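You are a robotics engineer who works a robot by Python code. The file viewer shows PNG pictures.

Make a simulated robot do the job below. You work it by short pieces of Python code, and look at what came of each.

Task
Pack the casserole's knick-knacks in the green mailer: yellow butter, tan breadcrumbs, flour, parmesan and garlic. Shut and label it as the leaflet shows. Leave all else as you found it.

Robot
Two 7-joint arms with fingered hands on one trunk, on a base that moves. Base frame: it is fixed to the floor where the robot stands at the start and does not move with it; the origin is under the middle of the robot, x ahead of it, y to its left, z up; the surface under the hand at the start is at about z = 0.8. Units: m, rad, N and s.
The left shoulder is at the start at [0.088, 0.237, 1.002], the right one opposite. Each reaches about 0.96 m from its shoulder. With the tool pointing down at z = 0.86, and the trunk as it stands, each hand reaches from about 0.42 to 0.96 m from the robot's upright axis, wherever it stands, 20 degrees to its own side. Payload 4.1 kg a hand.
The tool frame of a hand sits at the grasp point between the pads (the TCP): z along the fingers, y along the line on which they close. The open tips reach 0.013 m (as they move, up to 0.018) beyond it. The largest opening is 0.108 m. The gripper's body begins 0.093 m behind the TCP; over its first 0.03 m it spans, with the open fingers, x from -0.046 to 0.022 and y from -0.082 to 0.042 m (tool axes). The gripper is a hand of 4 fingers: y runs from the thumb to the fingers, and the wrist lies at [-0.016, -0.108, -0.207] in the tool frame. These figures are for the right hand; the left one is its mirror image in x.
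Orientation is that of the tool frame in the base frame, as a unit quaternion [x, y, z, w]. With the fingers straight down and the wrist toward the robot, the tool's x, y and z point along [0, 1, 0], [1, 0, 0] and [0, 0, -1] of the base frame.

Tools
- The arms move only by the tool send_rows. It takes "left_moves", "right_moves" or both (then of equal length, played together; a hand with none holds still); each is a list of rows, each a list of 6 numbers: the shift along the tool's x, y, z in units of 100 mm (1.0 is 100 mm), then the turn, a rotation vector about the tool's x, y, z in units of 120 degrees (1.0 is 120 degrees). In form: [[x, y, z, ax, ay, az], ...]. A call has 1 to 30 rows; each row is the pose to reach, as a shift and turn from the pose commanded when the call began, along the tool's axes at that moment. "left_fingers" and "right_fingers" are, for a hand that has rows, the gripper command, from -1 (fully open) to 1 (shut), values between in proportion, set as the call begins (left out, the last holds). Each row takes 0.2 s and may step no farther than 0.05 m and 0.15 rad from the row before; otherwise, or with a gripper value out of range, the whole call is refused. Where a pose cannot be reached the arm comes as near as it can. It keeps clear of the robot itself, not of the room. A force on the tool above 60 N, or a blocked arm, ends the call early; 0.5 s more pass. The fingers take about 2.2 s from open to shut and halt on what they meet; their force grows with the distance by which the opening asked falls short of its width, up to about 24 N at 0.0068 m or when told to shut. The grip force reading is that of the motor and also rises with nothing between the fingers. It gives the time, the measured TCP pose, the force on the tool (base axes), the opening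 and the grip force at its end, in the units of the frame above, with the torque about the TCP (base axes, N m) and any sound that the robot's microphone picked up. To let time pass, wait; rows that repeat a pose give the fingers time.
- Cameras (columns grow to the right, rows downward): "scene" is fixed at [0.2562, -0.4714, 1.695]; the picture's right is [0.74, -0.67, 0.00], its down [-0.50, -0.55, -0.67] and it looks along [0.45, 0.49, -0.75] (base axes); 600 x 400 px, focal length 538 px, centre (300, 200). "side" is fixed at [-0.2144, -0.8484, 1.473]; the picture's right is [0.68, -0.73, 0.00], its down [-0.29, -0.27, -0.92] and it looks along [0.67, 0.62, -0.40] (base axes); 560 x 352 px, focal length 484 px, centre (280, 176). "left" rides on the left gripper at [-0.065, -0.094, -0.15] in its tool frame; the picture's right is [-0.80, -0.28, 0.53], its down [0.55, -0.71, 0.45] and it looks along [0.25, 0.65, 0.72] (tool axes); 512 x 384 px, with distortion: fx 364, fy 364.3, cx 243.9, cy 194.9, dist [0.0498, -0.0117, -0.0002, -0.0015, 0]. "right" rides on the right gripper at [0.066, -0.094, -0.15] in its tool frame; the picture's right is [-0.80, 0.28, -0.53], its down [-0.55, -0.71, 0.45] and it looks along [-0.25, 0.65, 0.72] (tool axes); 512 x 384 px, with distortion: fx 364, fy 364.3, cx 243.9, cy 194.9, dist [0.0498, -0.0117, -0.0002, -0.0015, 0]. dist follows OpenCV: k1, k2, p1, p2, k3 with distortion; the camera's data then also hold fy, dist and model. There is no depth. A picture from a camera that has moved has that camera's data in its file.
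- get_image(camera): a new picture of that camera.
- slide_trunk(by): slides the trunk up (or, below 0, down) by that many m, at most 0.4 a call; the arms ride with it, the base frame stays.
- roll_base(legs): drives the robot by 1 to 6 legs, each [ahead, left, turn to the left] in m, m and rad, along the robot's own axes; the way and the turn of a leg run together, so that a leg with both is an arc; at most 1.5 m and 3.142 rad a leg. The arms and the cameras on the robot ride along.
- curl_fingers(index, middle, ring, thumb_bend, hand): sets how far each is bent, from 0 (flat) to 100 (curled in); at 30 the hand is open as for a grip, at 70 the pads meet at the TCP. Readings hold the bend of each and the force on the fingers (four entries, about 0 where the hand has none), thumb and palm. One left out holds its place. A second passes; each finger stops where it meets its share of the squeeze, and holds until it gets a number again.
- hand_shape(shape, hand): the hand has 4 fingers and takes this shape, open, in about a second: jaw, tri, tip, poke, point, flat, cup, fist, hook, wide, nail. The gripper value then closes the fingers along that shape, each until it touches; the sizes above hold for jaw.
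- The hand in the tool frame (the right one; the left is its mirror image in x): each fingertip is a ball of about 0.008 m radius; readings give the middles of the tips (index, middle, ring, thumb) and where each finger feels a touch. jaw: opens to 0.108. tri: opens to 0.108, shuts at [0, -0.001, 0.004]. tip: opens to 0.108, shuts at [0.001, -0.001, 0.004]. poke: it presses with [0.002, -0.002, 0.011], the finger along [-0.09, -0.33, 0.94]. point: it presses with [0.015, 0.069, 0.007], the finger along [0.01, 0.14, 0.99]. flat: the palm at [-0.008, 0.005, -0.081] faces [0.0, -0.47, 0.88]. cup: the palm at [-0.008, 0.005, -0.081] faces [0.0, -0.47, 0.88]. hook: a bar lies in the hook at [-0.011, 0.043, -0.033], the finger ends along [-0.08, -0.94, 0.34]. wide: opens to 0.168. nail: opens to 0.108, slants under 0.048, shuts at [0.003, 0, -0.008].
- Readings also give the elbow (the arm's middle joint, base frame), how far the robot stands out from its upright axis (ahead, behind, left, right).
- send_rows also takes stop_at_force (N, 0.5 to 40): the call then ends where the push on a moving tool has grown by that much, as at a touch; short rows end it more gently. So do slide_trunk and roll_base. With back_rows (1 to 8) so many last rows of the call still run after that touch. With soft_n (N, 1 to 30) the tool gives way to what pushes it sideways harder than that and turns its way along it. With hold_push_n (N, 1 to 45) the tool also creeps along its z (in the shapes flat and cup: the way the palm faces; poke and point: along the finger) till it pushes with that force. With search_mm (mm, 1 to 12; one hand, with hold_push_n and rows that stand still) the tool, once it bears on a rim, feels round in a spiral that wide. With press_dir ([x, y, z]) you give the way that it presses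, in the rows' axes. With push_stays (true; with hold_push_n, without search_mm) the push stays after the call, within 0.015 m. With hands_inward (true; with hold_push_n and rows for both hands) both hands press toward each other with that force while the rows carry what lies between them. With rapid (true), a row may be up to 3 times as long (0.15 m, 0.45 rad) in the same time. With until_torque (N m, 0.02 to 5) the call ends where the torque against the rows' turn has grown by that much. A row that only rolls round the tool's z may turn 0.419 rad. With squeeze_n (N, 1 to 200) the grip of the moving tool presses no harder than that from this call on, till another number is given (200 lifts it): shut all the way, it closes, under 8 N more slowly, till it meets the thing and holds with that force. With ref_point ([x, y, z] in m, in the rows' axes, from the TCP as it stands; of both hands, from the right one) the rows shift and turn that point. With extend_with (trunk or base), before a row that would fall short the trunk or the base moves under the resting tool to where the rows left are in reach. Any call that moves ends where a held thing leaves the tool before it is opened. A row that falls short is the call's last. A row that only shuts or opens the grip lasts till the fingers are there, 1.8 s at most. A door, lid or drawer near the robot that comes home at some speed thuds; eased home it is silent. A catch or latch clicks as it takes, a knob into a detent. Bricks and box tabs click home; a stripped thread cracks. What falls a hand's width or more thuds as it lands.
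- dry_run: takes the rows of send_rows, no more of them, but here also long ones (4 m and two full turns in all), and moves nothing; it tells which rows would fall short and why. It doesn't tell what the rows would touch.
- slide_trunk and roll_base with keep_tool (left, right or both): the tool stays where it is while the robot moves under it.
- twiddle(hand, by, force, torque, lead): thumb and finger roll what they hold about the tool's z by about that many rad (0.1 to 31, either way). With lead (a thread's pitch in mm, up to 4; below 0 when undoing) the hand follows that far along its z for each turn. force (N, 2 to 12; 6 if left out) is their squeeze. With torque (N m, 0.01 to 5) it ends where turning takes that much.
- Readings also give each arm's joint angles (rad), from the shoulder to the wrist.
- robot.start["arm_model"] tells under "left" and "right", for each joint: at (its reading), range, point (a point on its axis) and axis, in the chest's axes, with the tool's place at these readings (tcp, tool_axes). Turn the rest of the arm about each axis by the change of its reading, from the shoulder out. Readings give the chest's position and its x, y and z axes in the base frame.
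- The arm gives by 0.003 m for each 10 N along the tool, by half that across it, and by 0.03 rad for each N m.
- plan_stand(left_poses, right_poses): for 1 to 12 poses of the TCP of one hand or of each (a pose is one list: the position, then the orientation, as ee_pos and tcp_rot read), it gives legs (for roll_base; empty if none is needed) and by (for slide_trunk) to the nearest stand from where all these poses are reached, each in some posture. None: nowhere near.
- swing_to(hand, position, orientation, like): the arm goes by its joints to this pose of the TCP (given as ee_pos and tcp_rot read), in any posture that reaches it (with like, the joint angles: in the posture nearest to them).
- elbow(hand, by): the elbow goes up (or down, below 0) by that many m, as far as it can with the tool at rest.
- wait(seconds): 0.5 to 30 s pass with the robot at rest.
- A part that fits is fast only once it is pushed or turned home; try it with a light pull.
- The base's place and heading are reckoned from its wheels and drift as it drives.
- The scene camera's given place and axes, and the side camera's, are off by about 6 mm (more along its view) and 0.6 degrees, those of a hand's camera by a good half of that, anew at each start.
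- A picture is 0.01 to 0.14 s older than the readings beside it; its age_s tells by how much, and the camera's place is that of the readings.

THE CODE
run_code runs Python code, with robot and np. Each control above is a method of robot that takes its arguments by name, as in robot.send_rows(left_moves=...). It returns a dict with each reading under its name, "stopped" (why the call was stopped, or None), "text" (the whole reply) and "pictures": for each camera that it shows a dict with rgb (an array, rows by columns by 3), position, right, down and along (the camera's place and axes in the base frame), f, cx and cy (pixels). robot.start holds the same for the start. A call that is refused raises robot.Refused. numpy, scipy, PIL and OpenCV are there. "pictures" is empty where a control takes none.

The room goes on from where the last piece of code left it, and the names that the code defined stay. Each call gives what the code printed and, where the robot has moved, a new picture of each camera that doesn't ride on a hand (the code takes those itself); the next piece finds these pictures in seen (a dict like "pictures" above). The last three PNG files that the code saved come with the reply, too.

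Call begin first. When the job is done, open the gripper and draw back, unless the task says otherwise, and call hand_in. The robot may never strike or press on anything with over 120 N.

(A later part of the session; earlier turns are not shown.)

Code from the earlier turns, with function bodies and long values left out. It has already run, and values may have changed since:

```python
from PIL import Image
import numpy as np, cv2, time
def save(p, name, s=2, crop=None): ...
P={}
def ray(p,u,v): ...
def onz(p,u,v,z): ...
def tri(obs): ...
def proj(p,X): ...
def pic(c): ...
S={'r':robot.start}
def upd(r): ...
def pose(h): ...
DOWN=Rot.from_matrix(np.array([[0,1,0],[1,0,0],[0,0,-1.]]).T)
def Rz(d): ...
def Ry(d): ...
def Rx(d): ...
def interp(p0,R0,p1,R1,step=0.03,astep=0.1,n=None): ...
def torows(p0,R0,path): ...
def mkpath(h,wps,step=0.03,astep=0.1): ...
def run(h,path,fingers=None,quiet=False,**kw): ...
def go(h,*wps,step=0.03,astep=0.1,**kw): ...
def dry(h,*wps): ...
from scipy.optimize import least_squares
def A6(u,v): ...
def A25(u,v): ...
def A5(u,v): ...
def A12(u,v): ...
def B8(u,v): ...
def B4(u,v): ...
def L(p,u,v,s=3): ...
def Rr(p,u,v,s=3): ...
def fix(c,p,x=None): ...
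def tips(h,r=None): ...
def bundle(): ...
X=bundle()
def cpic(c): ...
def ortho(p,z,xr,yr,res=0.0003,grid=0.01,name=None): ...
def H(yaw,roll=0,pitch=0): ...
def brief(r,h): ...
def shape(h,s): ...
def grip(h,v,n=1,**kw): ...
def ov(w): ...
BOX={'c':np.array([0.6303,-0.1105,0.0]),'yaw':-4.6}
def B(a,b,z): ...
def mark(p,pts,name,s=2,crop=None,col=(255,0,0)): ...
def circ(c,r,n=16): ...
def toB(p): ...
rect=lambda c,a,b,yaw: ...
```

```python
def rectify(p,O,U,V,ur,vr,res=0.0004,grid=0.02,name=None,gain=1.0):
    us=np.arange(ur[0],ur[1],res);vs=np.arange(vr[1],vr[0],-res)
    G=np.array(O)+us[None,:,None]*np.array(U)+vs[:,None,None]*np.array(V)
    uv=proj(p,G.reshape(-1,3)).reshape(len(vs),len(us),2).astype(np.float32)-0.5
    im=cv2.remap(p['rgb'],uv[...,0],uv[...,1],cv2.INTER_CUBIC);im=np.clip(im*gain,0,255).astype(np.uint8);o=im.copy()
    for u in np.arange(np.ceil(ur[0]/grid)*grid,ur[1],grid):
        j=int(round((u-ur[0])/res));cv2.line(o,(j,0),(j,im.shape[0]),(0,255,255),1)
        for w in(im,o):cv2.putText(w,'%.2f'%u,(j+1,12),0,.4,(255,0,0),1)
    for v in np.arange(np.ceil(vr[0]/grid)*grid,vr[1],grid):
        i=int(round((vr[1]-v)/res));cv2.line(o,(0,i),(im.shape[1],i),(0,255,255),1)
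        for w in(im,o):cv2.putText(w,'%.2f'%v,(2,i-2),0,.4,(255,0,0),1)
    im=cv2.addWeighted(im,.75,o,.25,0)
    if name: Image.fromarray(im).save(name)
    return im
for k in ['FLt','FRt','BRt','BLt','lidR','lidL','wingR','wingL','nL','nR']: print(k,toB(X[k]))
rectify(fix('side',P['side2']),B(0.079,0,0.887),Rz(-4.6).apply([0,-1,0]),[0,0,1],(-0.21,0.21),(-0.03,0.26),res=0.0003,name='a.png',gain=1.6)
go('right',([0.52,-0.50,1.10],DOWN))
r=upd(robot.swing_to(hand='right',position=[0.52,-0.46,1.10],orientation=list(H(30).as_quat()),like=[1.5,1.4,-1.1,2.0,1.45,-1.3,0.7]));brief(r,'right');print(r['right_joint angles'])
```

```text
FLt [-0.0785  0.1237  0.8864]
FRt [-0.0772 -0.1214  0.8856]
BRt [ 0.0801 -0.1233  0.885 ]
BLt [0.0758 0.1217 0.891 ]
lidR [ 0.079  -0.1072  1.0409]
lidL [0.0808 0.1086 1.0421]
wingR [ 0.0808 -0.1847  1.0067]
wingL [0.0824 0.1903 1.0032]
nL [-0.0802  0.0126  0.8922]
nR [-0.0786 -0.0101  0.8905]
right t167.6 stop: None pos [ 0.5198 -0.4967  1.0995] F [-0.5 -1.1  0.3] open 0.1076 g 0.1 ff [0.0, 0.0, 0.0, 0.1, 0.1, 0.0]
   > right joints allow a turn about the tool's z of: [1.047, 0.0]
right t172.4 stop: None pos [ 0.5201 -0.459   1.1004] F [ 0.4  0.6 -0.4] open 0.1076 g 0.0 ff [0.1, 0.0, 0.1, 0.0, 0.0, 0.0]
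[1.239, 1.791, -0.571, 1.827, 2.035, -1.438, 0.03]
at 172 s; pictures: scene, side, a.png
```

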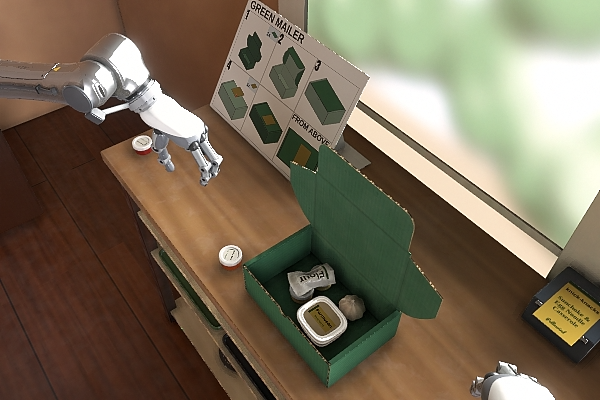

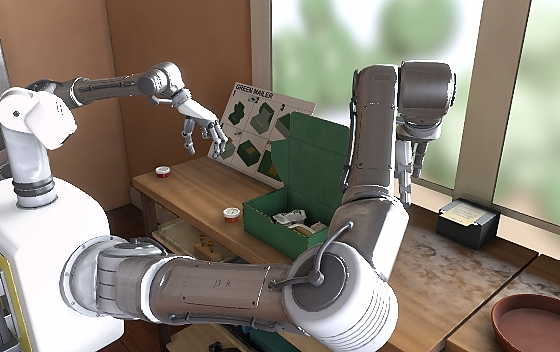

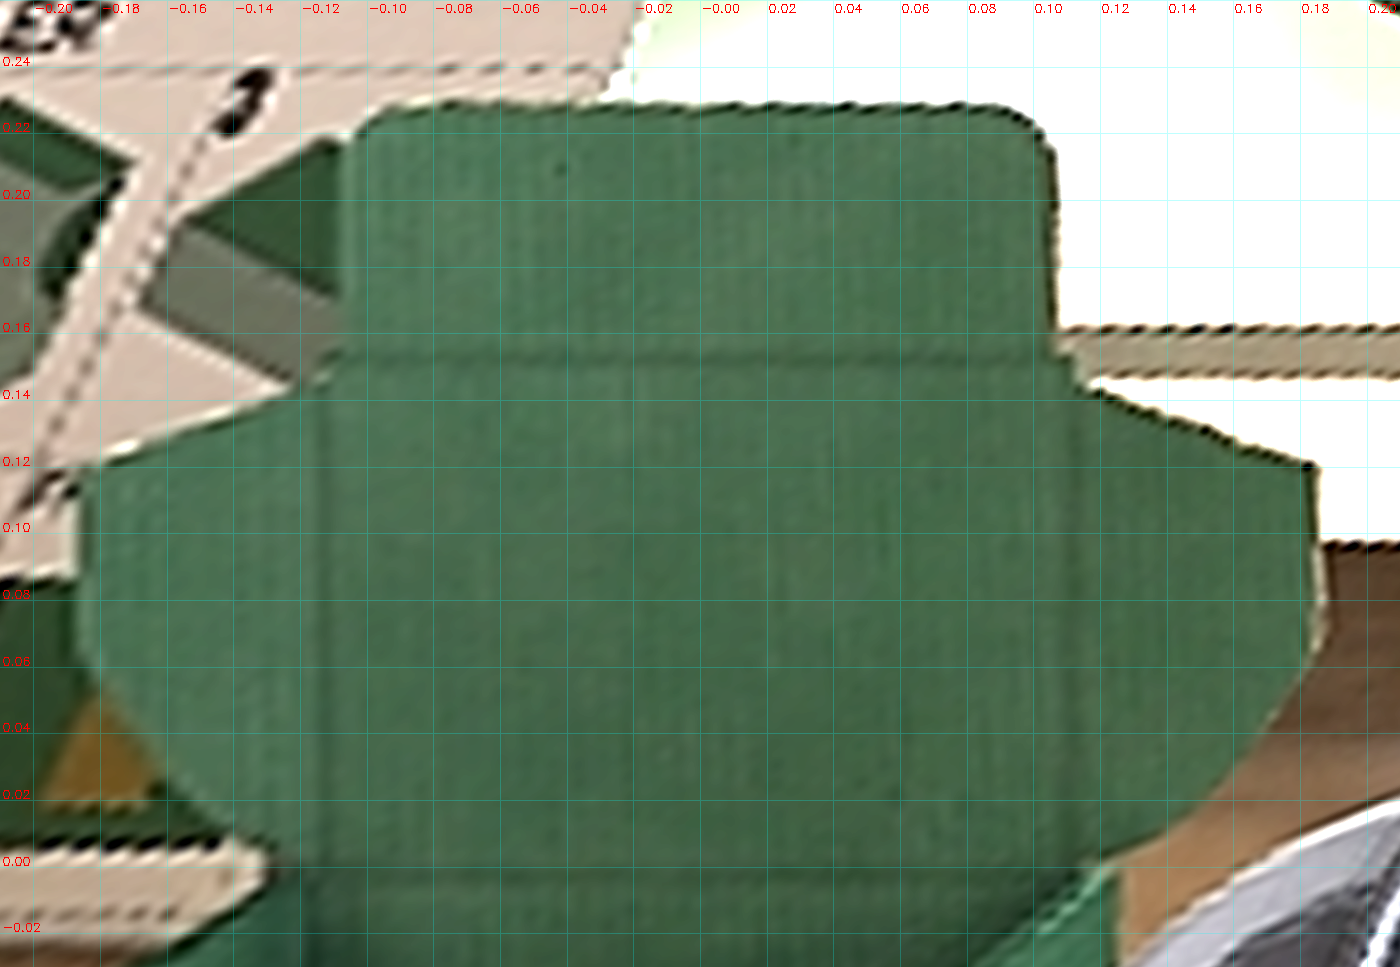

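```python
HA,HZ,LL,WB,TL=0.079,0.884,0.156,0.112,0.076
def lidfr(th):
    t=np.radians(th);return np.array([-np.cos(t),0,np.sin(t)]),np.array([-np.sin(t),0,-np.cos(t)]) # along lid, inward normal
def lidpt(th,s,b,n=0):
    e,m=lidfr(th);return np.array([HA,b,HZ])+s*e+n*m
def wingpt(th,ph,sg,s,d,out=0):
    e,m=lidfr(th);f=np.radians(ph);yv=np.array([0,sg,0.])
    return lidpt(th,s,sg*WB)+d*(np.cos(f)*yv+np.sin(f)*m)+out*(np.sin(f)*yv-np.cos(f)*m)
def tuckpt(th,ps,t,b,out=0):
    e,m=lidfr(th);f=np.radians(ps)
    return lidpt(th,LL,b)+t*(np.cos(f)*e+np.sin(f)*m)+out*(np.sin(f)*e-np.cos(f)*m)
WO=[(0.005,0),(0.015,0.025),(0.035,0.05),(0.07,0.075),(0.123,0.075),(0.148,0)]
def model(th,pl,pr,ps):
    Ls=[[np.array([a,b,0.886]) for a,b in[(0.079,0.1225),(-0.0785,0.1225),(-0.0785,-0.1225),(0.079,-0.1225)]],
        [np.array(q) for q in[(-0.0785,0.1225,0.886),(-0.0785,0.1225,0.801),(-0.0785,-0.1225,0.801),(0.079,-0.1225,0.801),(0.079,-0.1225,0.886)]],
        [lidpt(th,s,b) for s,b in[(0,WB),(LL,WB),(LL,-WB),(0,-WB),(0,WB)]],
        [wingpt(th,pl,1,s,d) for s,d in WO],[wingpt(th,pr,-1,s,d) for s,d in WO],
        [tuckpt(th,ps,t,b) for t,b in[(0,.107),(.06,.107),(.072,.1),(TL,.088),(TL,-.088),(.072,-.1),(.06,-.107),(0,-.107)]]]
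    return [[B(*q) for q in l] for l in Ls]
def overlay(p,st,name,s=4,crop=None,gain=1.3):
    im=cv2.resize(np.clip(p['rgb']*gain,0,255).astype(np.uint8),None,fx=s,fy=s,interpolation=cv2.INTER_CUBIC)
    for l in model(*st):
        pts=np.concatenate([np.linspace(l[i],l[i+1],12) for i in range(len(l)-1)])
        ok=(pts-p['position'])@p['along']>0.02
        for uv in np.atleast_2d(proj(p,pts[ok])) if ok.any() else []:
            if np.all(np.abs(uv)<2000): cv2.circle(im,(int(uv[0]*s),int(uv[1]*s)),1,(255,60,60),-1)
    if crop: im=im[int(crop[1]*s):int(crop[3]*s),int(crop[0]*s):int(crop[2]*s)]
    Image.fromarray(im).save(name)
CS=(220,110,470,400);CD=(225,90,400,280)
def HB(yaw,roll=0,pitch=0): return H(yaw+BOX['yaw'],roll,pitch)
def attip(h,q,R,i=0,loc=None):
    loc=np.array(S['r'][h+'_fingertips'][i]) if loc is None else np.array(loc)
    return (B(*q)-R.apply(loc),R)
shape('left','jaw');grip('left',-1,squeeze_n=200)
RL=HB(-20)
go('left',attip('left',(0.05,0.24,1.07),RL),attip('left',(0.102,0.174,1.06),RL))
go('left',attip('left',(0.102,0.174,0.965),RL),step=0.015,stop_at_force=3)
print(toB(tips('left')[0]))
overlay(cpic('scene'),(90,0,0,0),'a.png',4,CS);overlay(cpic('left'),(90,0,0,0),'b.png',2)
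```

```text
[[-0.0092  0.0619  0.0044]
 [ 0.0091  0.0612  0.0051]
 [ 0.0279  0.056   0.0025]
 [ 0.0076 -0.0613  0.0018]]
left t173.7 stop: None pos [0.5824 0.2004 0.9788] F [-0.1 -0.2 -0.1] open 0.1057 g 0.1 ff [0.1, 0.0, 0.0, 0.0, 0.0, 0.0]
   > left_mean force: [-0.03, -0.01, -0.37]
   > right_mean force: [0.22, 0.1, 0.29]
   > left joints allow a turn about the tool's z of: [2.967, -3.491]
left t176.2 stop: None pos [0.6931 0.0859 1.0624] F [-0.2  0.5 -0.4] open 0.1057 g 0.1 ff [0.0, 0.0, 0.0, 0.0, 0.1, 0.1]
   > left joints allow a turn about the tool's z of: [1.745, -2.269]
left t180.4 stop: None pos [0.6924 0.091  0.9703] F [0.7 0.3 0.5] open 0.1057 g 0.1 ff [0.4, 0.1, 0.0, 0.0, 0.0, 0.1]
   > left_touch: [[-0.014, 0.0374, -0.0388], -, -, -]
   > left joints allow a turn about the tool's z of: [1.92, -2.618]
[0.1008 0.1761 0.9661]
at 180 s; pictures: scene, side, a.png, b.png
```

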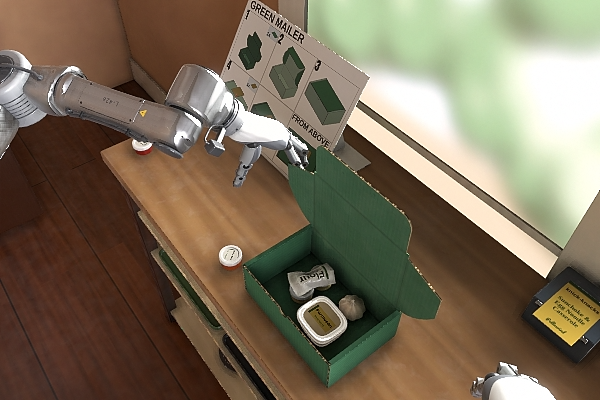

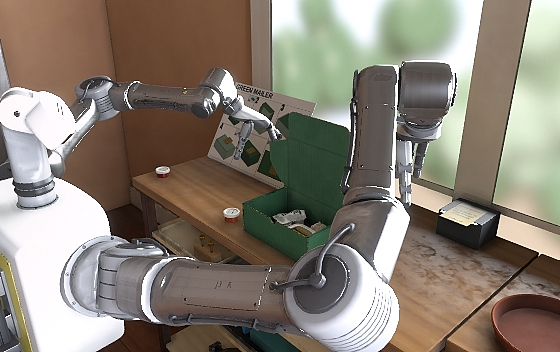

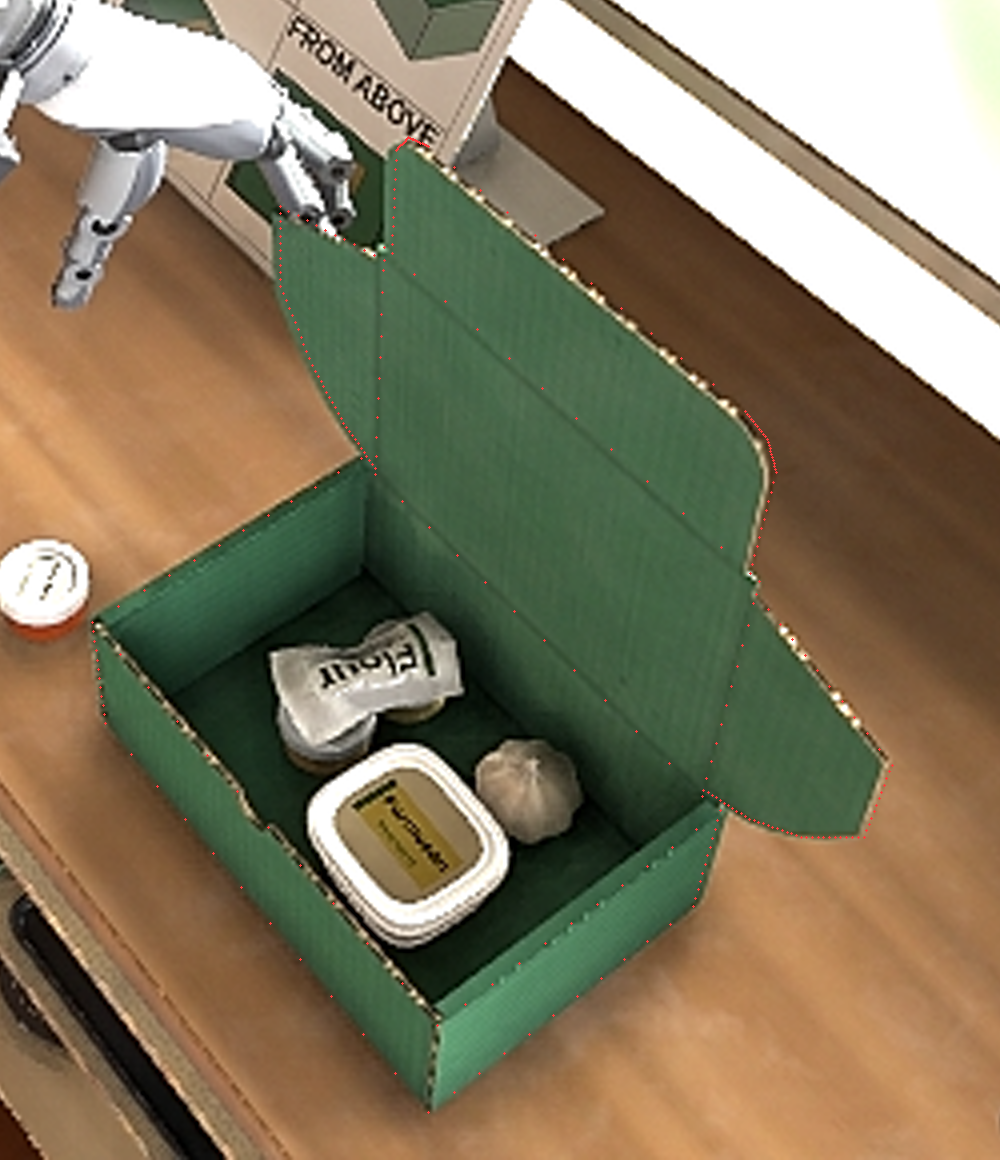

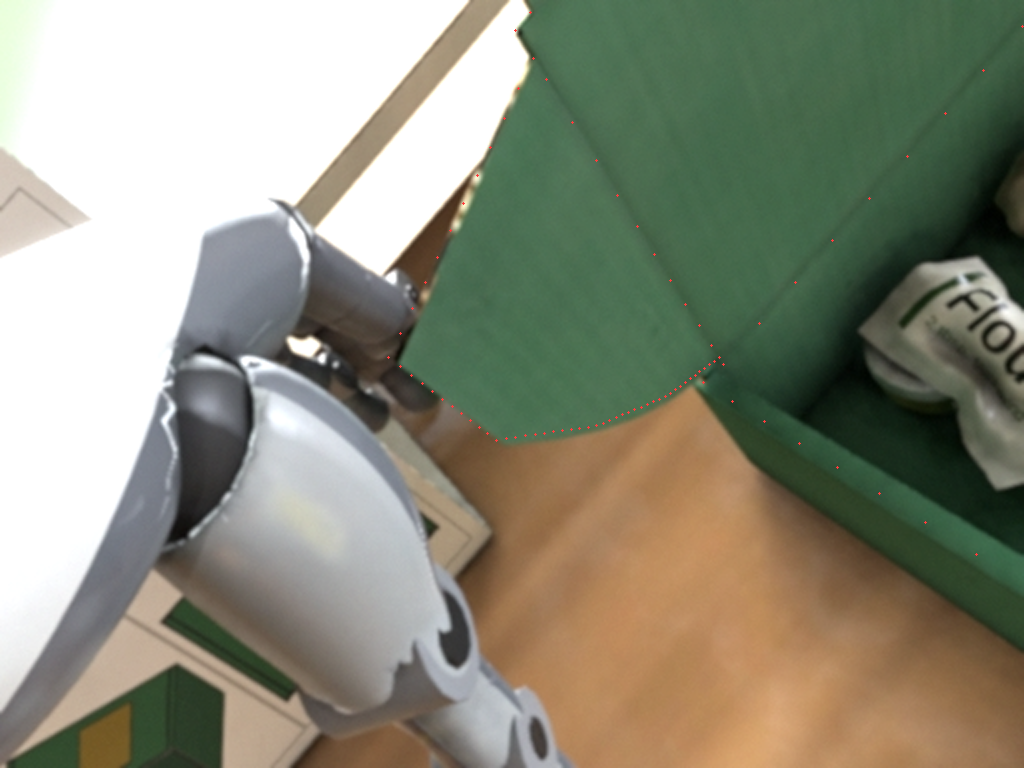

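```python
p,R=pose('left')
go('left',p+Rz(-4.6).apply([0.03,0,0.0]),step=0.015)
grip('left',ov(0.055),n=2);print(np.array(S['r']['left_fingertips']))
RL=HB(-20,0,8)
go('left',attip('left',(0.098,0.172,0.965),RL),step=0.01)
path=[attip('left',wingpt(90,f,1,0.081,0.060,0.010),RL) for f in range(0,31,3)]
r=run('left',path)
print(toB(tips('left')[0]))
overlay(cpic('scene'),(90,30,0,0),'a.png',4,CS);overlay(cpic('left'),(90,30,0,0),'b.png',2)
```

```text
left t181.2 stop: None pos [0.7228 0.0877 0.9706] F [-0.2  0.2  0.7] open 0.1057 g 0.1 ff [0.0, 0.0, 0.0, 0.0, 0.0, 0.1]
   > left joints allow a turn about the tool's z of: [1.745, -2.269]
left t182.9 stop: None pos [0.7228 0.0876 0.9703] F [-0.5  0.  -0.4] open 0.0542 g 0.1 ff [0.0, 0.0, 0.1, 0.0, 0.0, 0.0]
   > left_mean force: [-0.16, 0.19, 0.02]
   > right_mean force: [-0.08, 0.05, 0.02]
   > left joints allow a turn about the tool's z of: [1.745, -2.269]
[[-0.0085  0.0352  0.0039]
 [ 0.0099  0.0345  0.004 ]
 [ 0.0268  0.0364  0.001 ]
 [ 0.0035 -0.0349  0.0034]]
left t183.8 stop: None pos [0.7149 0.0755 0.9755] F [-0.4 -0.3  0.9] open 0.0541 g 0.1 ff [0.0, 0.1, 0.1, 0.0, 0.0, 0.0]
   > left joints allow a turn about the tool's z of: [1.396, -2.094]
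left t186.2 stop: None pos [0.6728 0.0754 0.9732] F [0.2 0.  0.2] open 0.0545 g 0.1 ff [0.4, 0.0, 0.0, 0.1, 0.0, 0.0]
   > left_touch: [[-0.0115, 0.0284, 0.0058], -, -, -]
   > left joints allow a turn about the tool's z of: [1.92, -2.269]
[0.0568 0.169  0.9646]
at 186 s; pictures: scene, side, a.png, b.png
```

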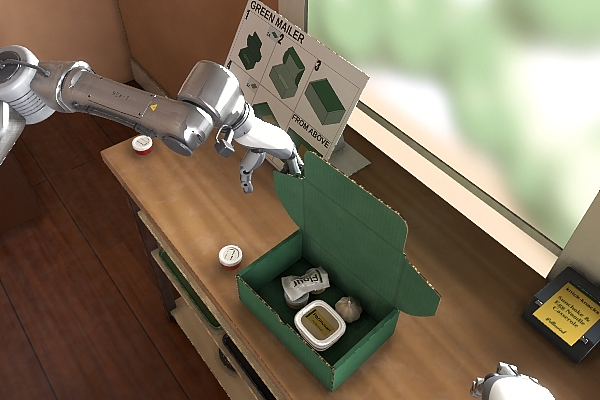

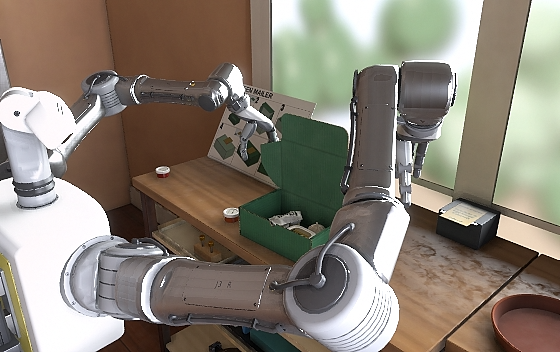

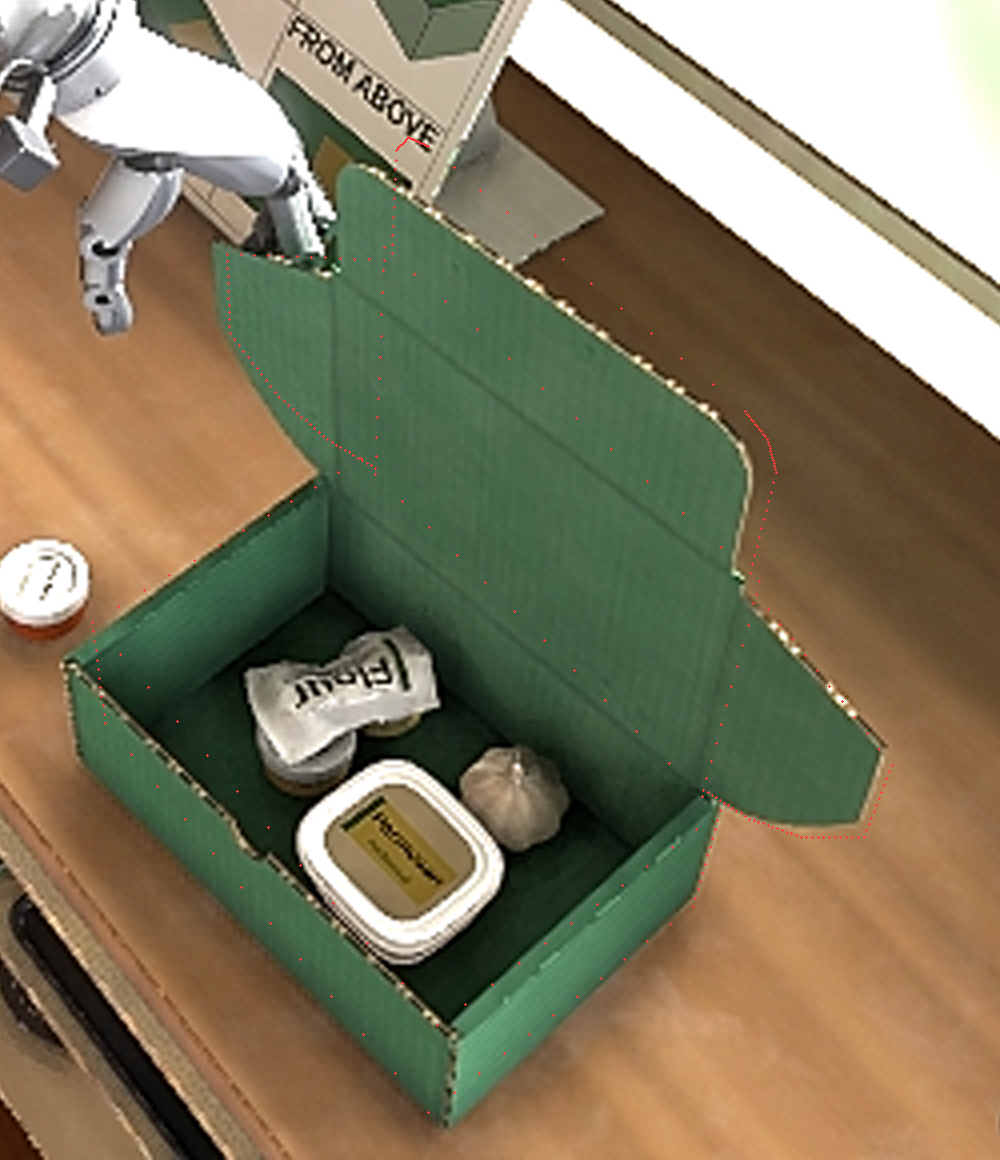

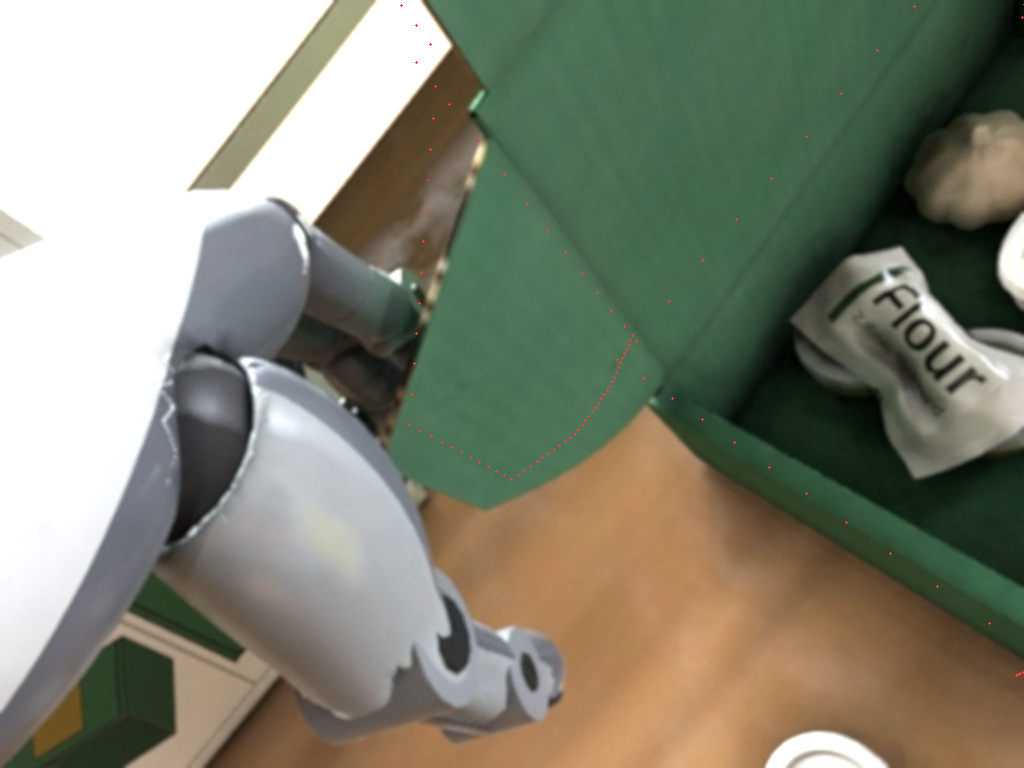

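```python
p,R=pose('left')
go('left',p+[0.018,0.002,0.0],step=0.01)
KP={'FLt':lambda s:(-0.0785,0.1225,0.886),'FRt':lambda s:(-0.0785,-0.1225,0.886),'FRb':lambda s:(-0.0785,-0.1225,0.801),'FLb':lambda s:(-0.0785,0.1225,0.801),
 'BRt':lambda s:(0.079,-0.1225,0.886),'BRb':lambda s:(0.079,-0.1225,0.801),'BLt':lambda s:(0.079,0.1225,0.886),
 'lidL':lambda s:lidpt(s[0],LL,WB),'lidR':lambda s:lidpt(s[0],LL,-WB),
 'wL':lambda s:wingpt(s[0],s[1],1,0.123,0.075),'wL2':lambda s:wingpt(s[0],s[1],1,0.07,0.075),
 'wR':lambda s:wingpt(s[0],s[2],-1,0.123,0.075),'wR2':lambda s:wingpt(s[0],s[2],-1,0.07,0.075),
 'tL':lambda s:tuckpt(s[0],s[3],0.072,0.1),'tR':lambda s:tuckpt(s[0],s[3],0.072,-0.1)}
ST=[90,0,0,0]
def fit(obs,movebox=True):
    x0=np.r_[BOX['c'][:2],BOX['yaw'],ST].astype(float)
    def res(x):
        o=[]
        for p,k,u,v in obs:
            o+=list(proj(p,np.r_[x[:2],0]+Rz(x[2]).apply(KP[k](x[3:])))-[u,v])
        w=np.array([10,10,.02,.003,.003,.003,.003]) if movebox else np.array([1e4,1e4,50,.003,.003,.003,.003])
        return np.r_[o,(x-x0)*w]
    so=least_squares(res,x0,x_scale=[.001,.001,1,1,1,1,1]);x=so.x
    BOX['c']=np.r_[x[:2],0];BOX['yaw']=x[2];ST[:]=list(x[3:])
    print('box',x[:3],'angles',x[3:],'res',np.round(so.fun[:-7],1))
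def SC(p,d,s=4,o=CS): return [(p,k,o[0]+u/s,o[1]+v/s) for k,(u,v) in d.items()]
s_=fix('scene',seen['scene'])
fit(SC(s_,dict(FLt=(64,663),FRt=(455,1035),FRb=(447,1128),BRt=(722,802),BLt=(320,475),wL=(215,243),lidR=(742,575),wR=(885,748))))
overlay(cpic('scene'),ST,'a.png',4,CS)
```

```text
left t187.0 stop: None pos [0.692  0.0768 0.972 ] F [0.5 1.2 0.9] open 0.0543 g 0.0 ff [0.1, 0.0, 0.0, 0.0, 0.0, 0.0]
   > left joints allow a turn about the tool's z of: [1.745, -2.269]
box [ 0.6205 -0.1122  0.8857] angles [88.5801  4.8069  1.1787  0.    ] res [ 0.7 -0.5  0.7  1.2  0.  -0.3 -2.  -0.6  0.3 -0.1 -1.  -1.3  0.5  0.5  0.5  0.6]
at 187 s; pictures: scene, side, a.png
```

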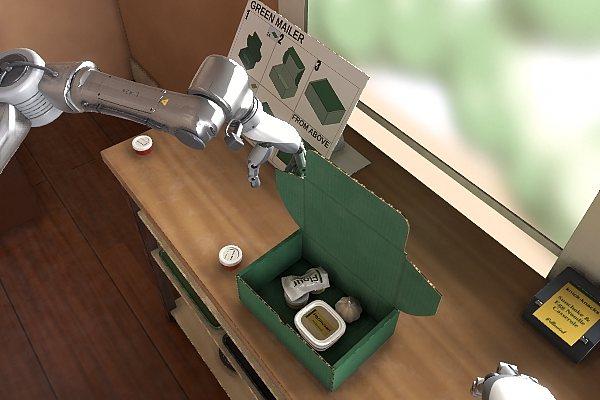

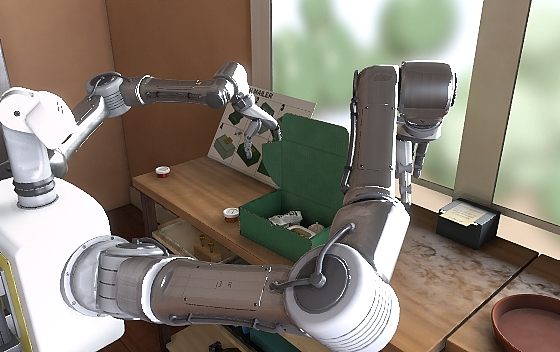

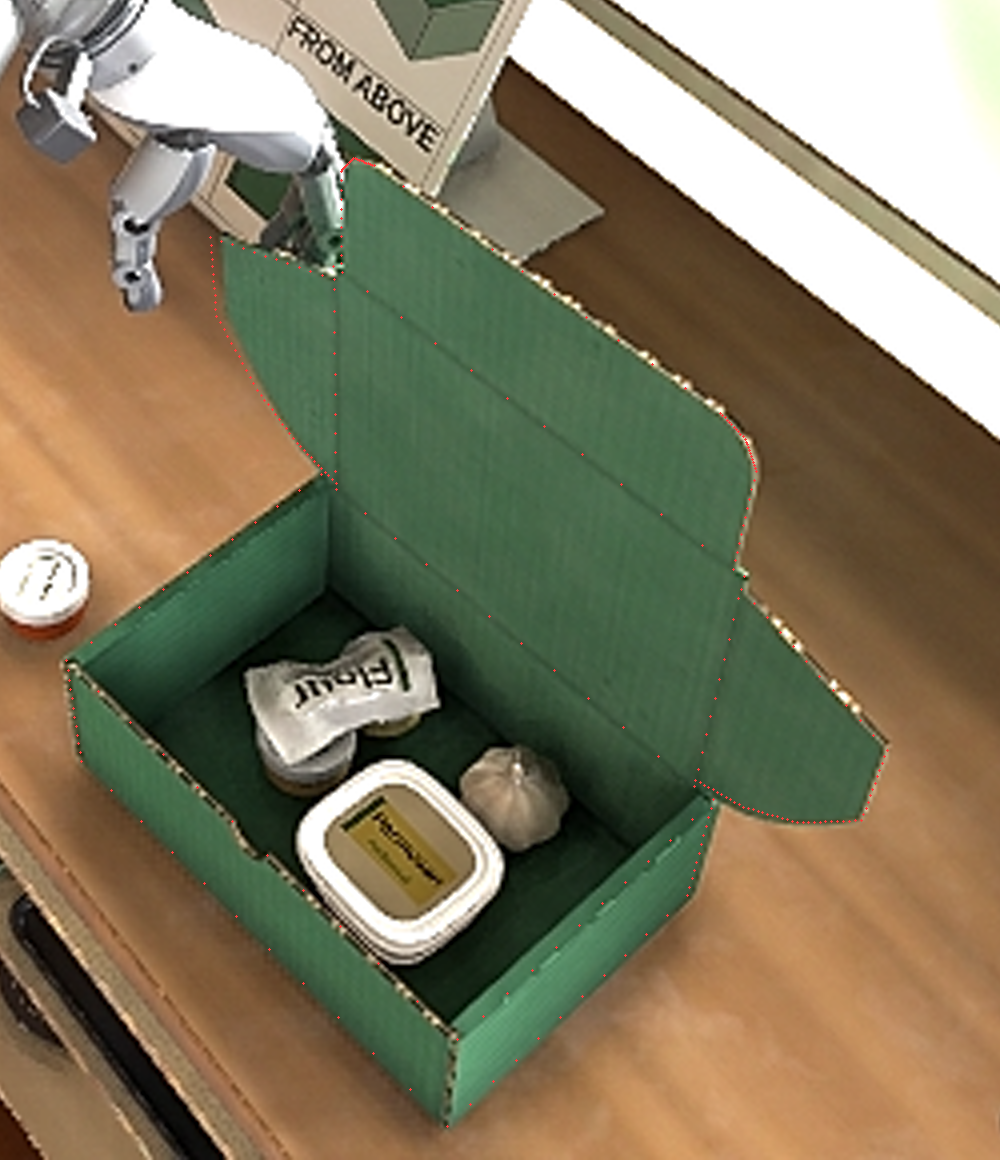

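```python
ST[:]=[90,0,0,0]
RR=HB(0)
dry('right',(B(-0.078,-0.06,1.0),RR),B(-0.078,-0.06,0.868))
go('right',(B(-0.078,-0.06,0.98),RR),fingers=ov(0.04))
go('right',(B(-0.077,-0.06,0.915),RR),step=0.02)
print(S['r']['right_joint angles'],np.array(S['r']['right_fingertips']))
overlay(cpic('right'),ST,'a.png',2)
```

```text
every row is in reach
right fingertips at the last pose, as now bent (base frame): [[0.601, -0.163, 0.865], [0.602, -0.182, 0.865], [0.603, -0.2, 0.869], [0.479, -0.181, 0.867]]
right t190.3 stop: None pos [ 0.54   -0.1758  0.9826] F [ 0.3 -0.1 -0.7] open 0.0404 g 0.1 ff [0.0, 0.0, 0.1, 0.1, 0.1, 0.0]
   > right joints allow a turn about the tool's z of: [2.443, -4.189]
  !! off target 0.0049 m 0.008 rad
right t191.6 stop: None pos [ 0.5455 -0.1725  0.9139] F [ 0.6  0.6 -0.5] open 0.0404 g 0.0 ff [0.0, 0.0, 0.0, 0.0, 0.0, 0.0]
   > right joints allow a turn about the tool's z of: [1.571, -4.363]
[1.3, 1.169, -0.93, 2.456, 1.145, -1.649, 1.501] [[ 0.0079  0.0271  0.0036]
 [-0.0101  0.0264  0.0041]
 [-0.0265  0.0284  0.0002]
 [-0.0024 -0.028   0.003 ]]
at 192 s; pictures: scene, side, a.png
```

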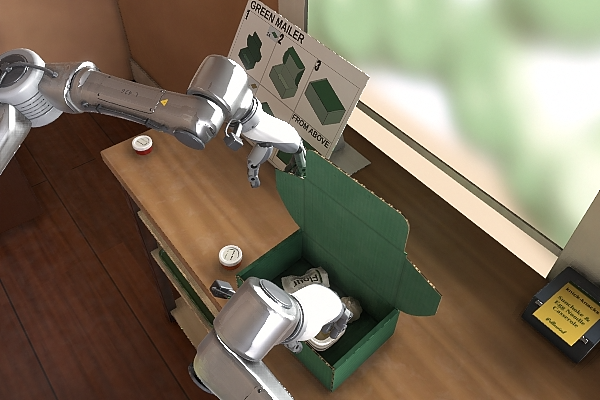

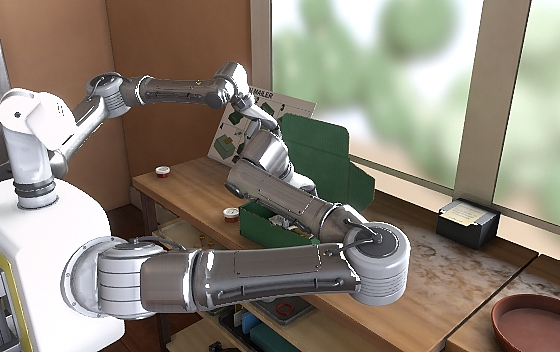

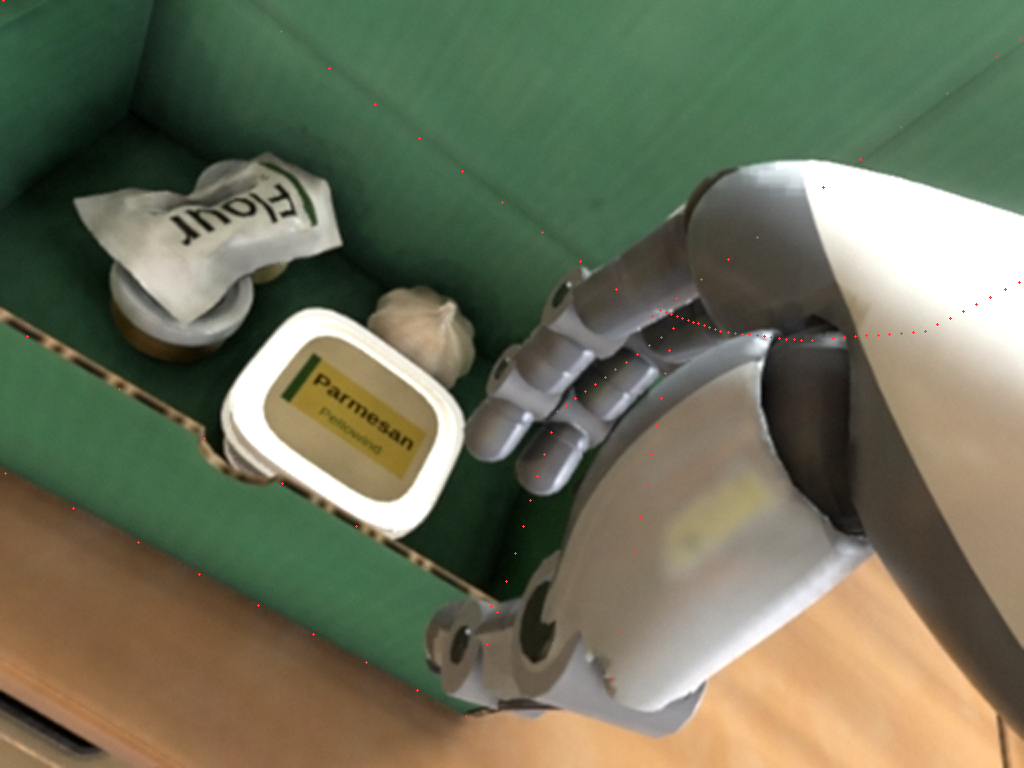

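```python
go('right',(B(-0.0765,-0.06,0.872),RR),step=0.008,stop_at_force=3)
go('right',(B(-0.0765,-0.06,0.871),RR),step=0.008)
r=grip('right',1,n=4,squeeze_n=12)
print(np.array(r['right_fingertips']))
r=upd(robot.send_rows(right_moves=[[0]*6]*8,hold_push_n=6,push_stays=True));brief(r,'right')
overlay(cpic('right'),ST,'a.png',2);overlay(cpic('scene'),ST,'b.png',4,CS)
```

```text
right t193.7 stop: None pos [ 0.5448 -0.1701  0.8717] F [ 0.5  1.3 -0.5] open 0.0404 g 0.1 ff [0.0, 0.0, 0.0, 0.0, 0.0, 0.0]
   > right joints allow a turn about the tool's z of: [1.396, -4.363]
right t194.2 stop: None pos [ 0.5443 -0.1745  0.87  ] F [-0.6 -0.3  1.4] open 0.0404 g 0.0 ff [0.0, 0.0, 0.1, 0.1, 0.0, 0.1]
   > right joints allow a turn about the tool's z of: [1.396, -4.363]
right t197.3 stop: None pos [ 0.5442 -0.174   0.8698] F [ 0.7  0.4 -0.9] open 0.0 g 11.7 ff [4.7, 2.6, 3.7, 0.0, 10.9, 0.1]
   > left_mean force: [-0.02, 0.06, 0.02]
   > right_mean force: [0.28, 0.26, -0.03]
   > right_touch: [[0.0092, -0.0017, 0.0043], [-0.0086, -0.0023, 0.0034], [-0.0279, -0.0028, 0.0009], [0.0008, -0.005, 0.0031]]
   > right joints allow a turn about the tool's z of: [1.396, -4.363]
[[ 0.0094  0.0026  0.0041]
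 [-0.0095  0.0045  0.003 ]
 [-0.0271  0.003   0.0009]
 [ 0.0011 -0.0115  0.0032]]
right t199.5 stop: None pos [ 0.5437 -0.1734  0.8703] F [1.2 1.2 6.3] open 0.0 g 11.9 ff [5.3, 3.0, 5.0, 0.0, 12.1, 0.0]
   > left_mean force: [-0.07, -0.13, -0.17]
   > right_mean force: [0.98, 0.83, 5.07]
   > right_still pressing with: 6
   > right_touch: [[0.009, -0.0021, 0.0038], [-0.0087, -0.002, 0.003], [-0.0275, -0.0028, 0.0012], [0.0013, -0.0054, 0.0027]]
   > right joints allow a turn about the tool's z of: [1.396, -4.363]
at 199 s; pictures: scene, side, a.png, b.png
```

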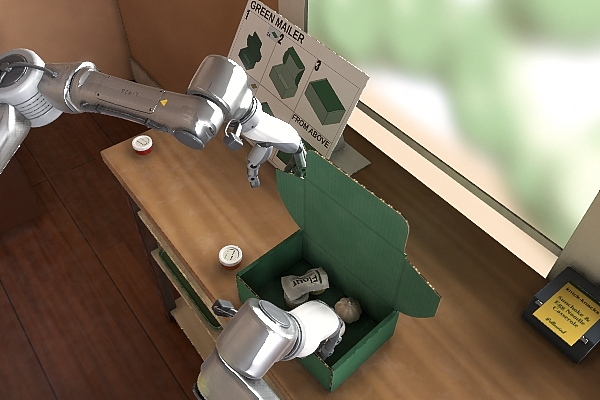

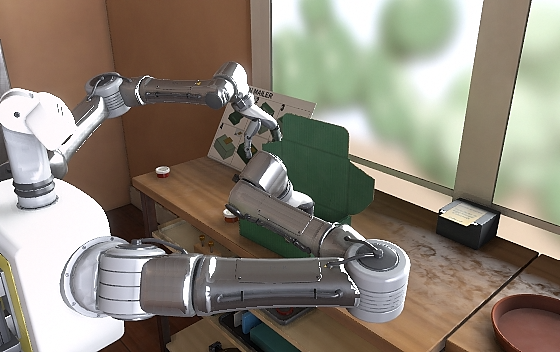

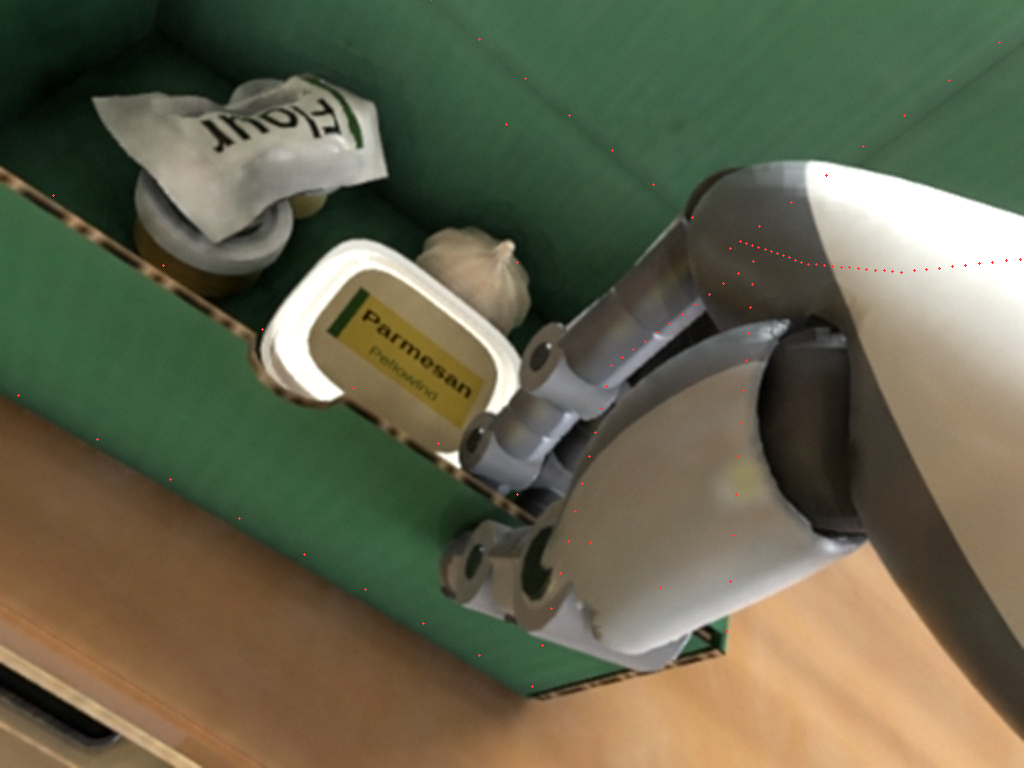

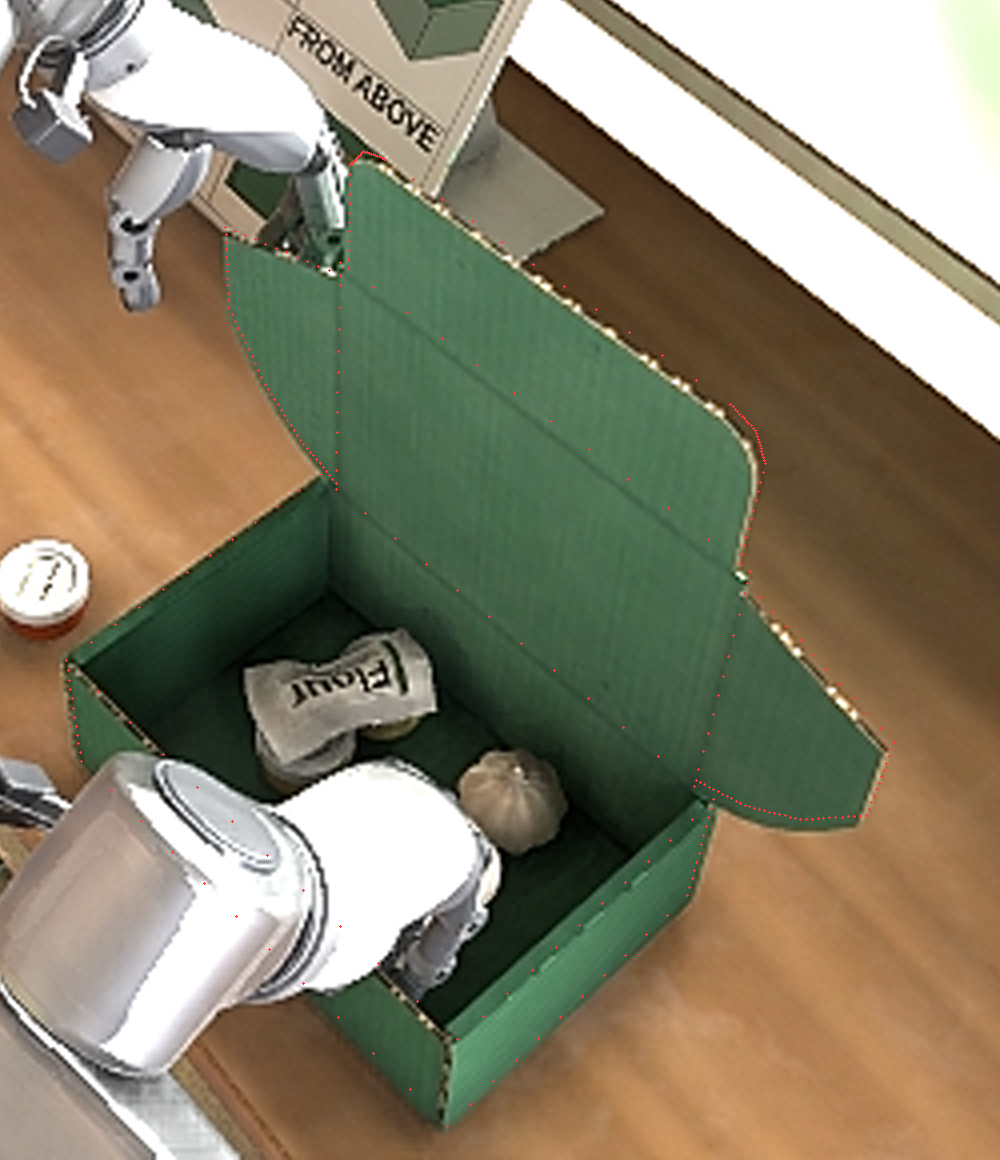

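```python
BOX['c']=BOX['c']+[-0.001,0,0];BOX['yaw']=0.3
RL=HB(-20,0,8)
def wpath(h,R,th,fs,s=0.076,d=0.061,out=0.010):
    sg=1 if h=='left' else -1
    return [attip(h,wingpt(th,f,sg,s,d,out),R) for f in fs]
go('left',wpath('left',RL,90,[-4])[0],step=0.01)
r=run('left',wpath('left',RL,90,range(0,46,3)))
print(toB(tips('left')[0]),r['right_ee_pos'])
overlay(cpic('scene'),(90,45,0,0),'a.png',4,CS);overlay(cpic('left'),(90,45,0,0),'b.png',2)
```

```text
left t200.2 stop: None pos [0.6842 0.0783 0.9682] F [ 0.4  0.3 -0.8] open 0.0543 g 0.0 ff [0.1, 0.0, 0.0, 0.0, 0.1, 0.1]
   > right_still pressing with: 6
   > right_touch: [[0.0091, -0.0019, 0.0041], [-0.0093, -0.0011, 0.0033], [-0.0286, -0.0028, 0.0009], [0.0015, -0.0053, 0.0021]]
   > left joints allow a turn about the tool's z of: [1.92, -2.094]
left t203.9 stop: None pos [0.6332 0.069  0.9699] F [ 1.7  2.5 -0.8] open 0.0543 g 0.0 ff [2.5, 0.0, 0.0, 0.1, 0.0, 0.0]
   > left_touch: [[-0.0129, 0.0323, 0.0042], -, -, -]
   > right_still pressing with: 6
   > right_touch: [[0.0074, -0.0032, 0.0046], [-0.0104, -0.0033, 0.0038], [-0.0269, -0.0031, 0.0004], [0.0001, -0.0059, 0.0032]]
   > left joints allow a turn about the tool's z of: [2.094, -2.443]
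[0.0438 0.1613 0.9608] [0.5438, -0.1724, 0.8704]
at 204 s; pictures: scene, side, a.png, b.png
```

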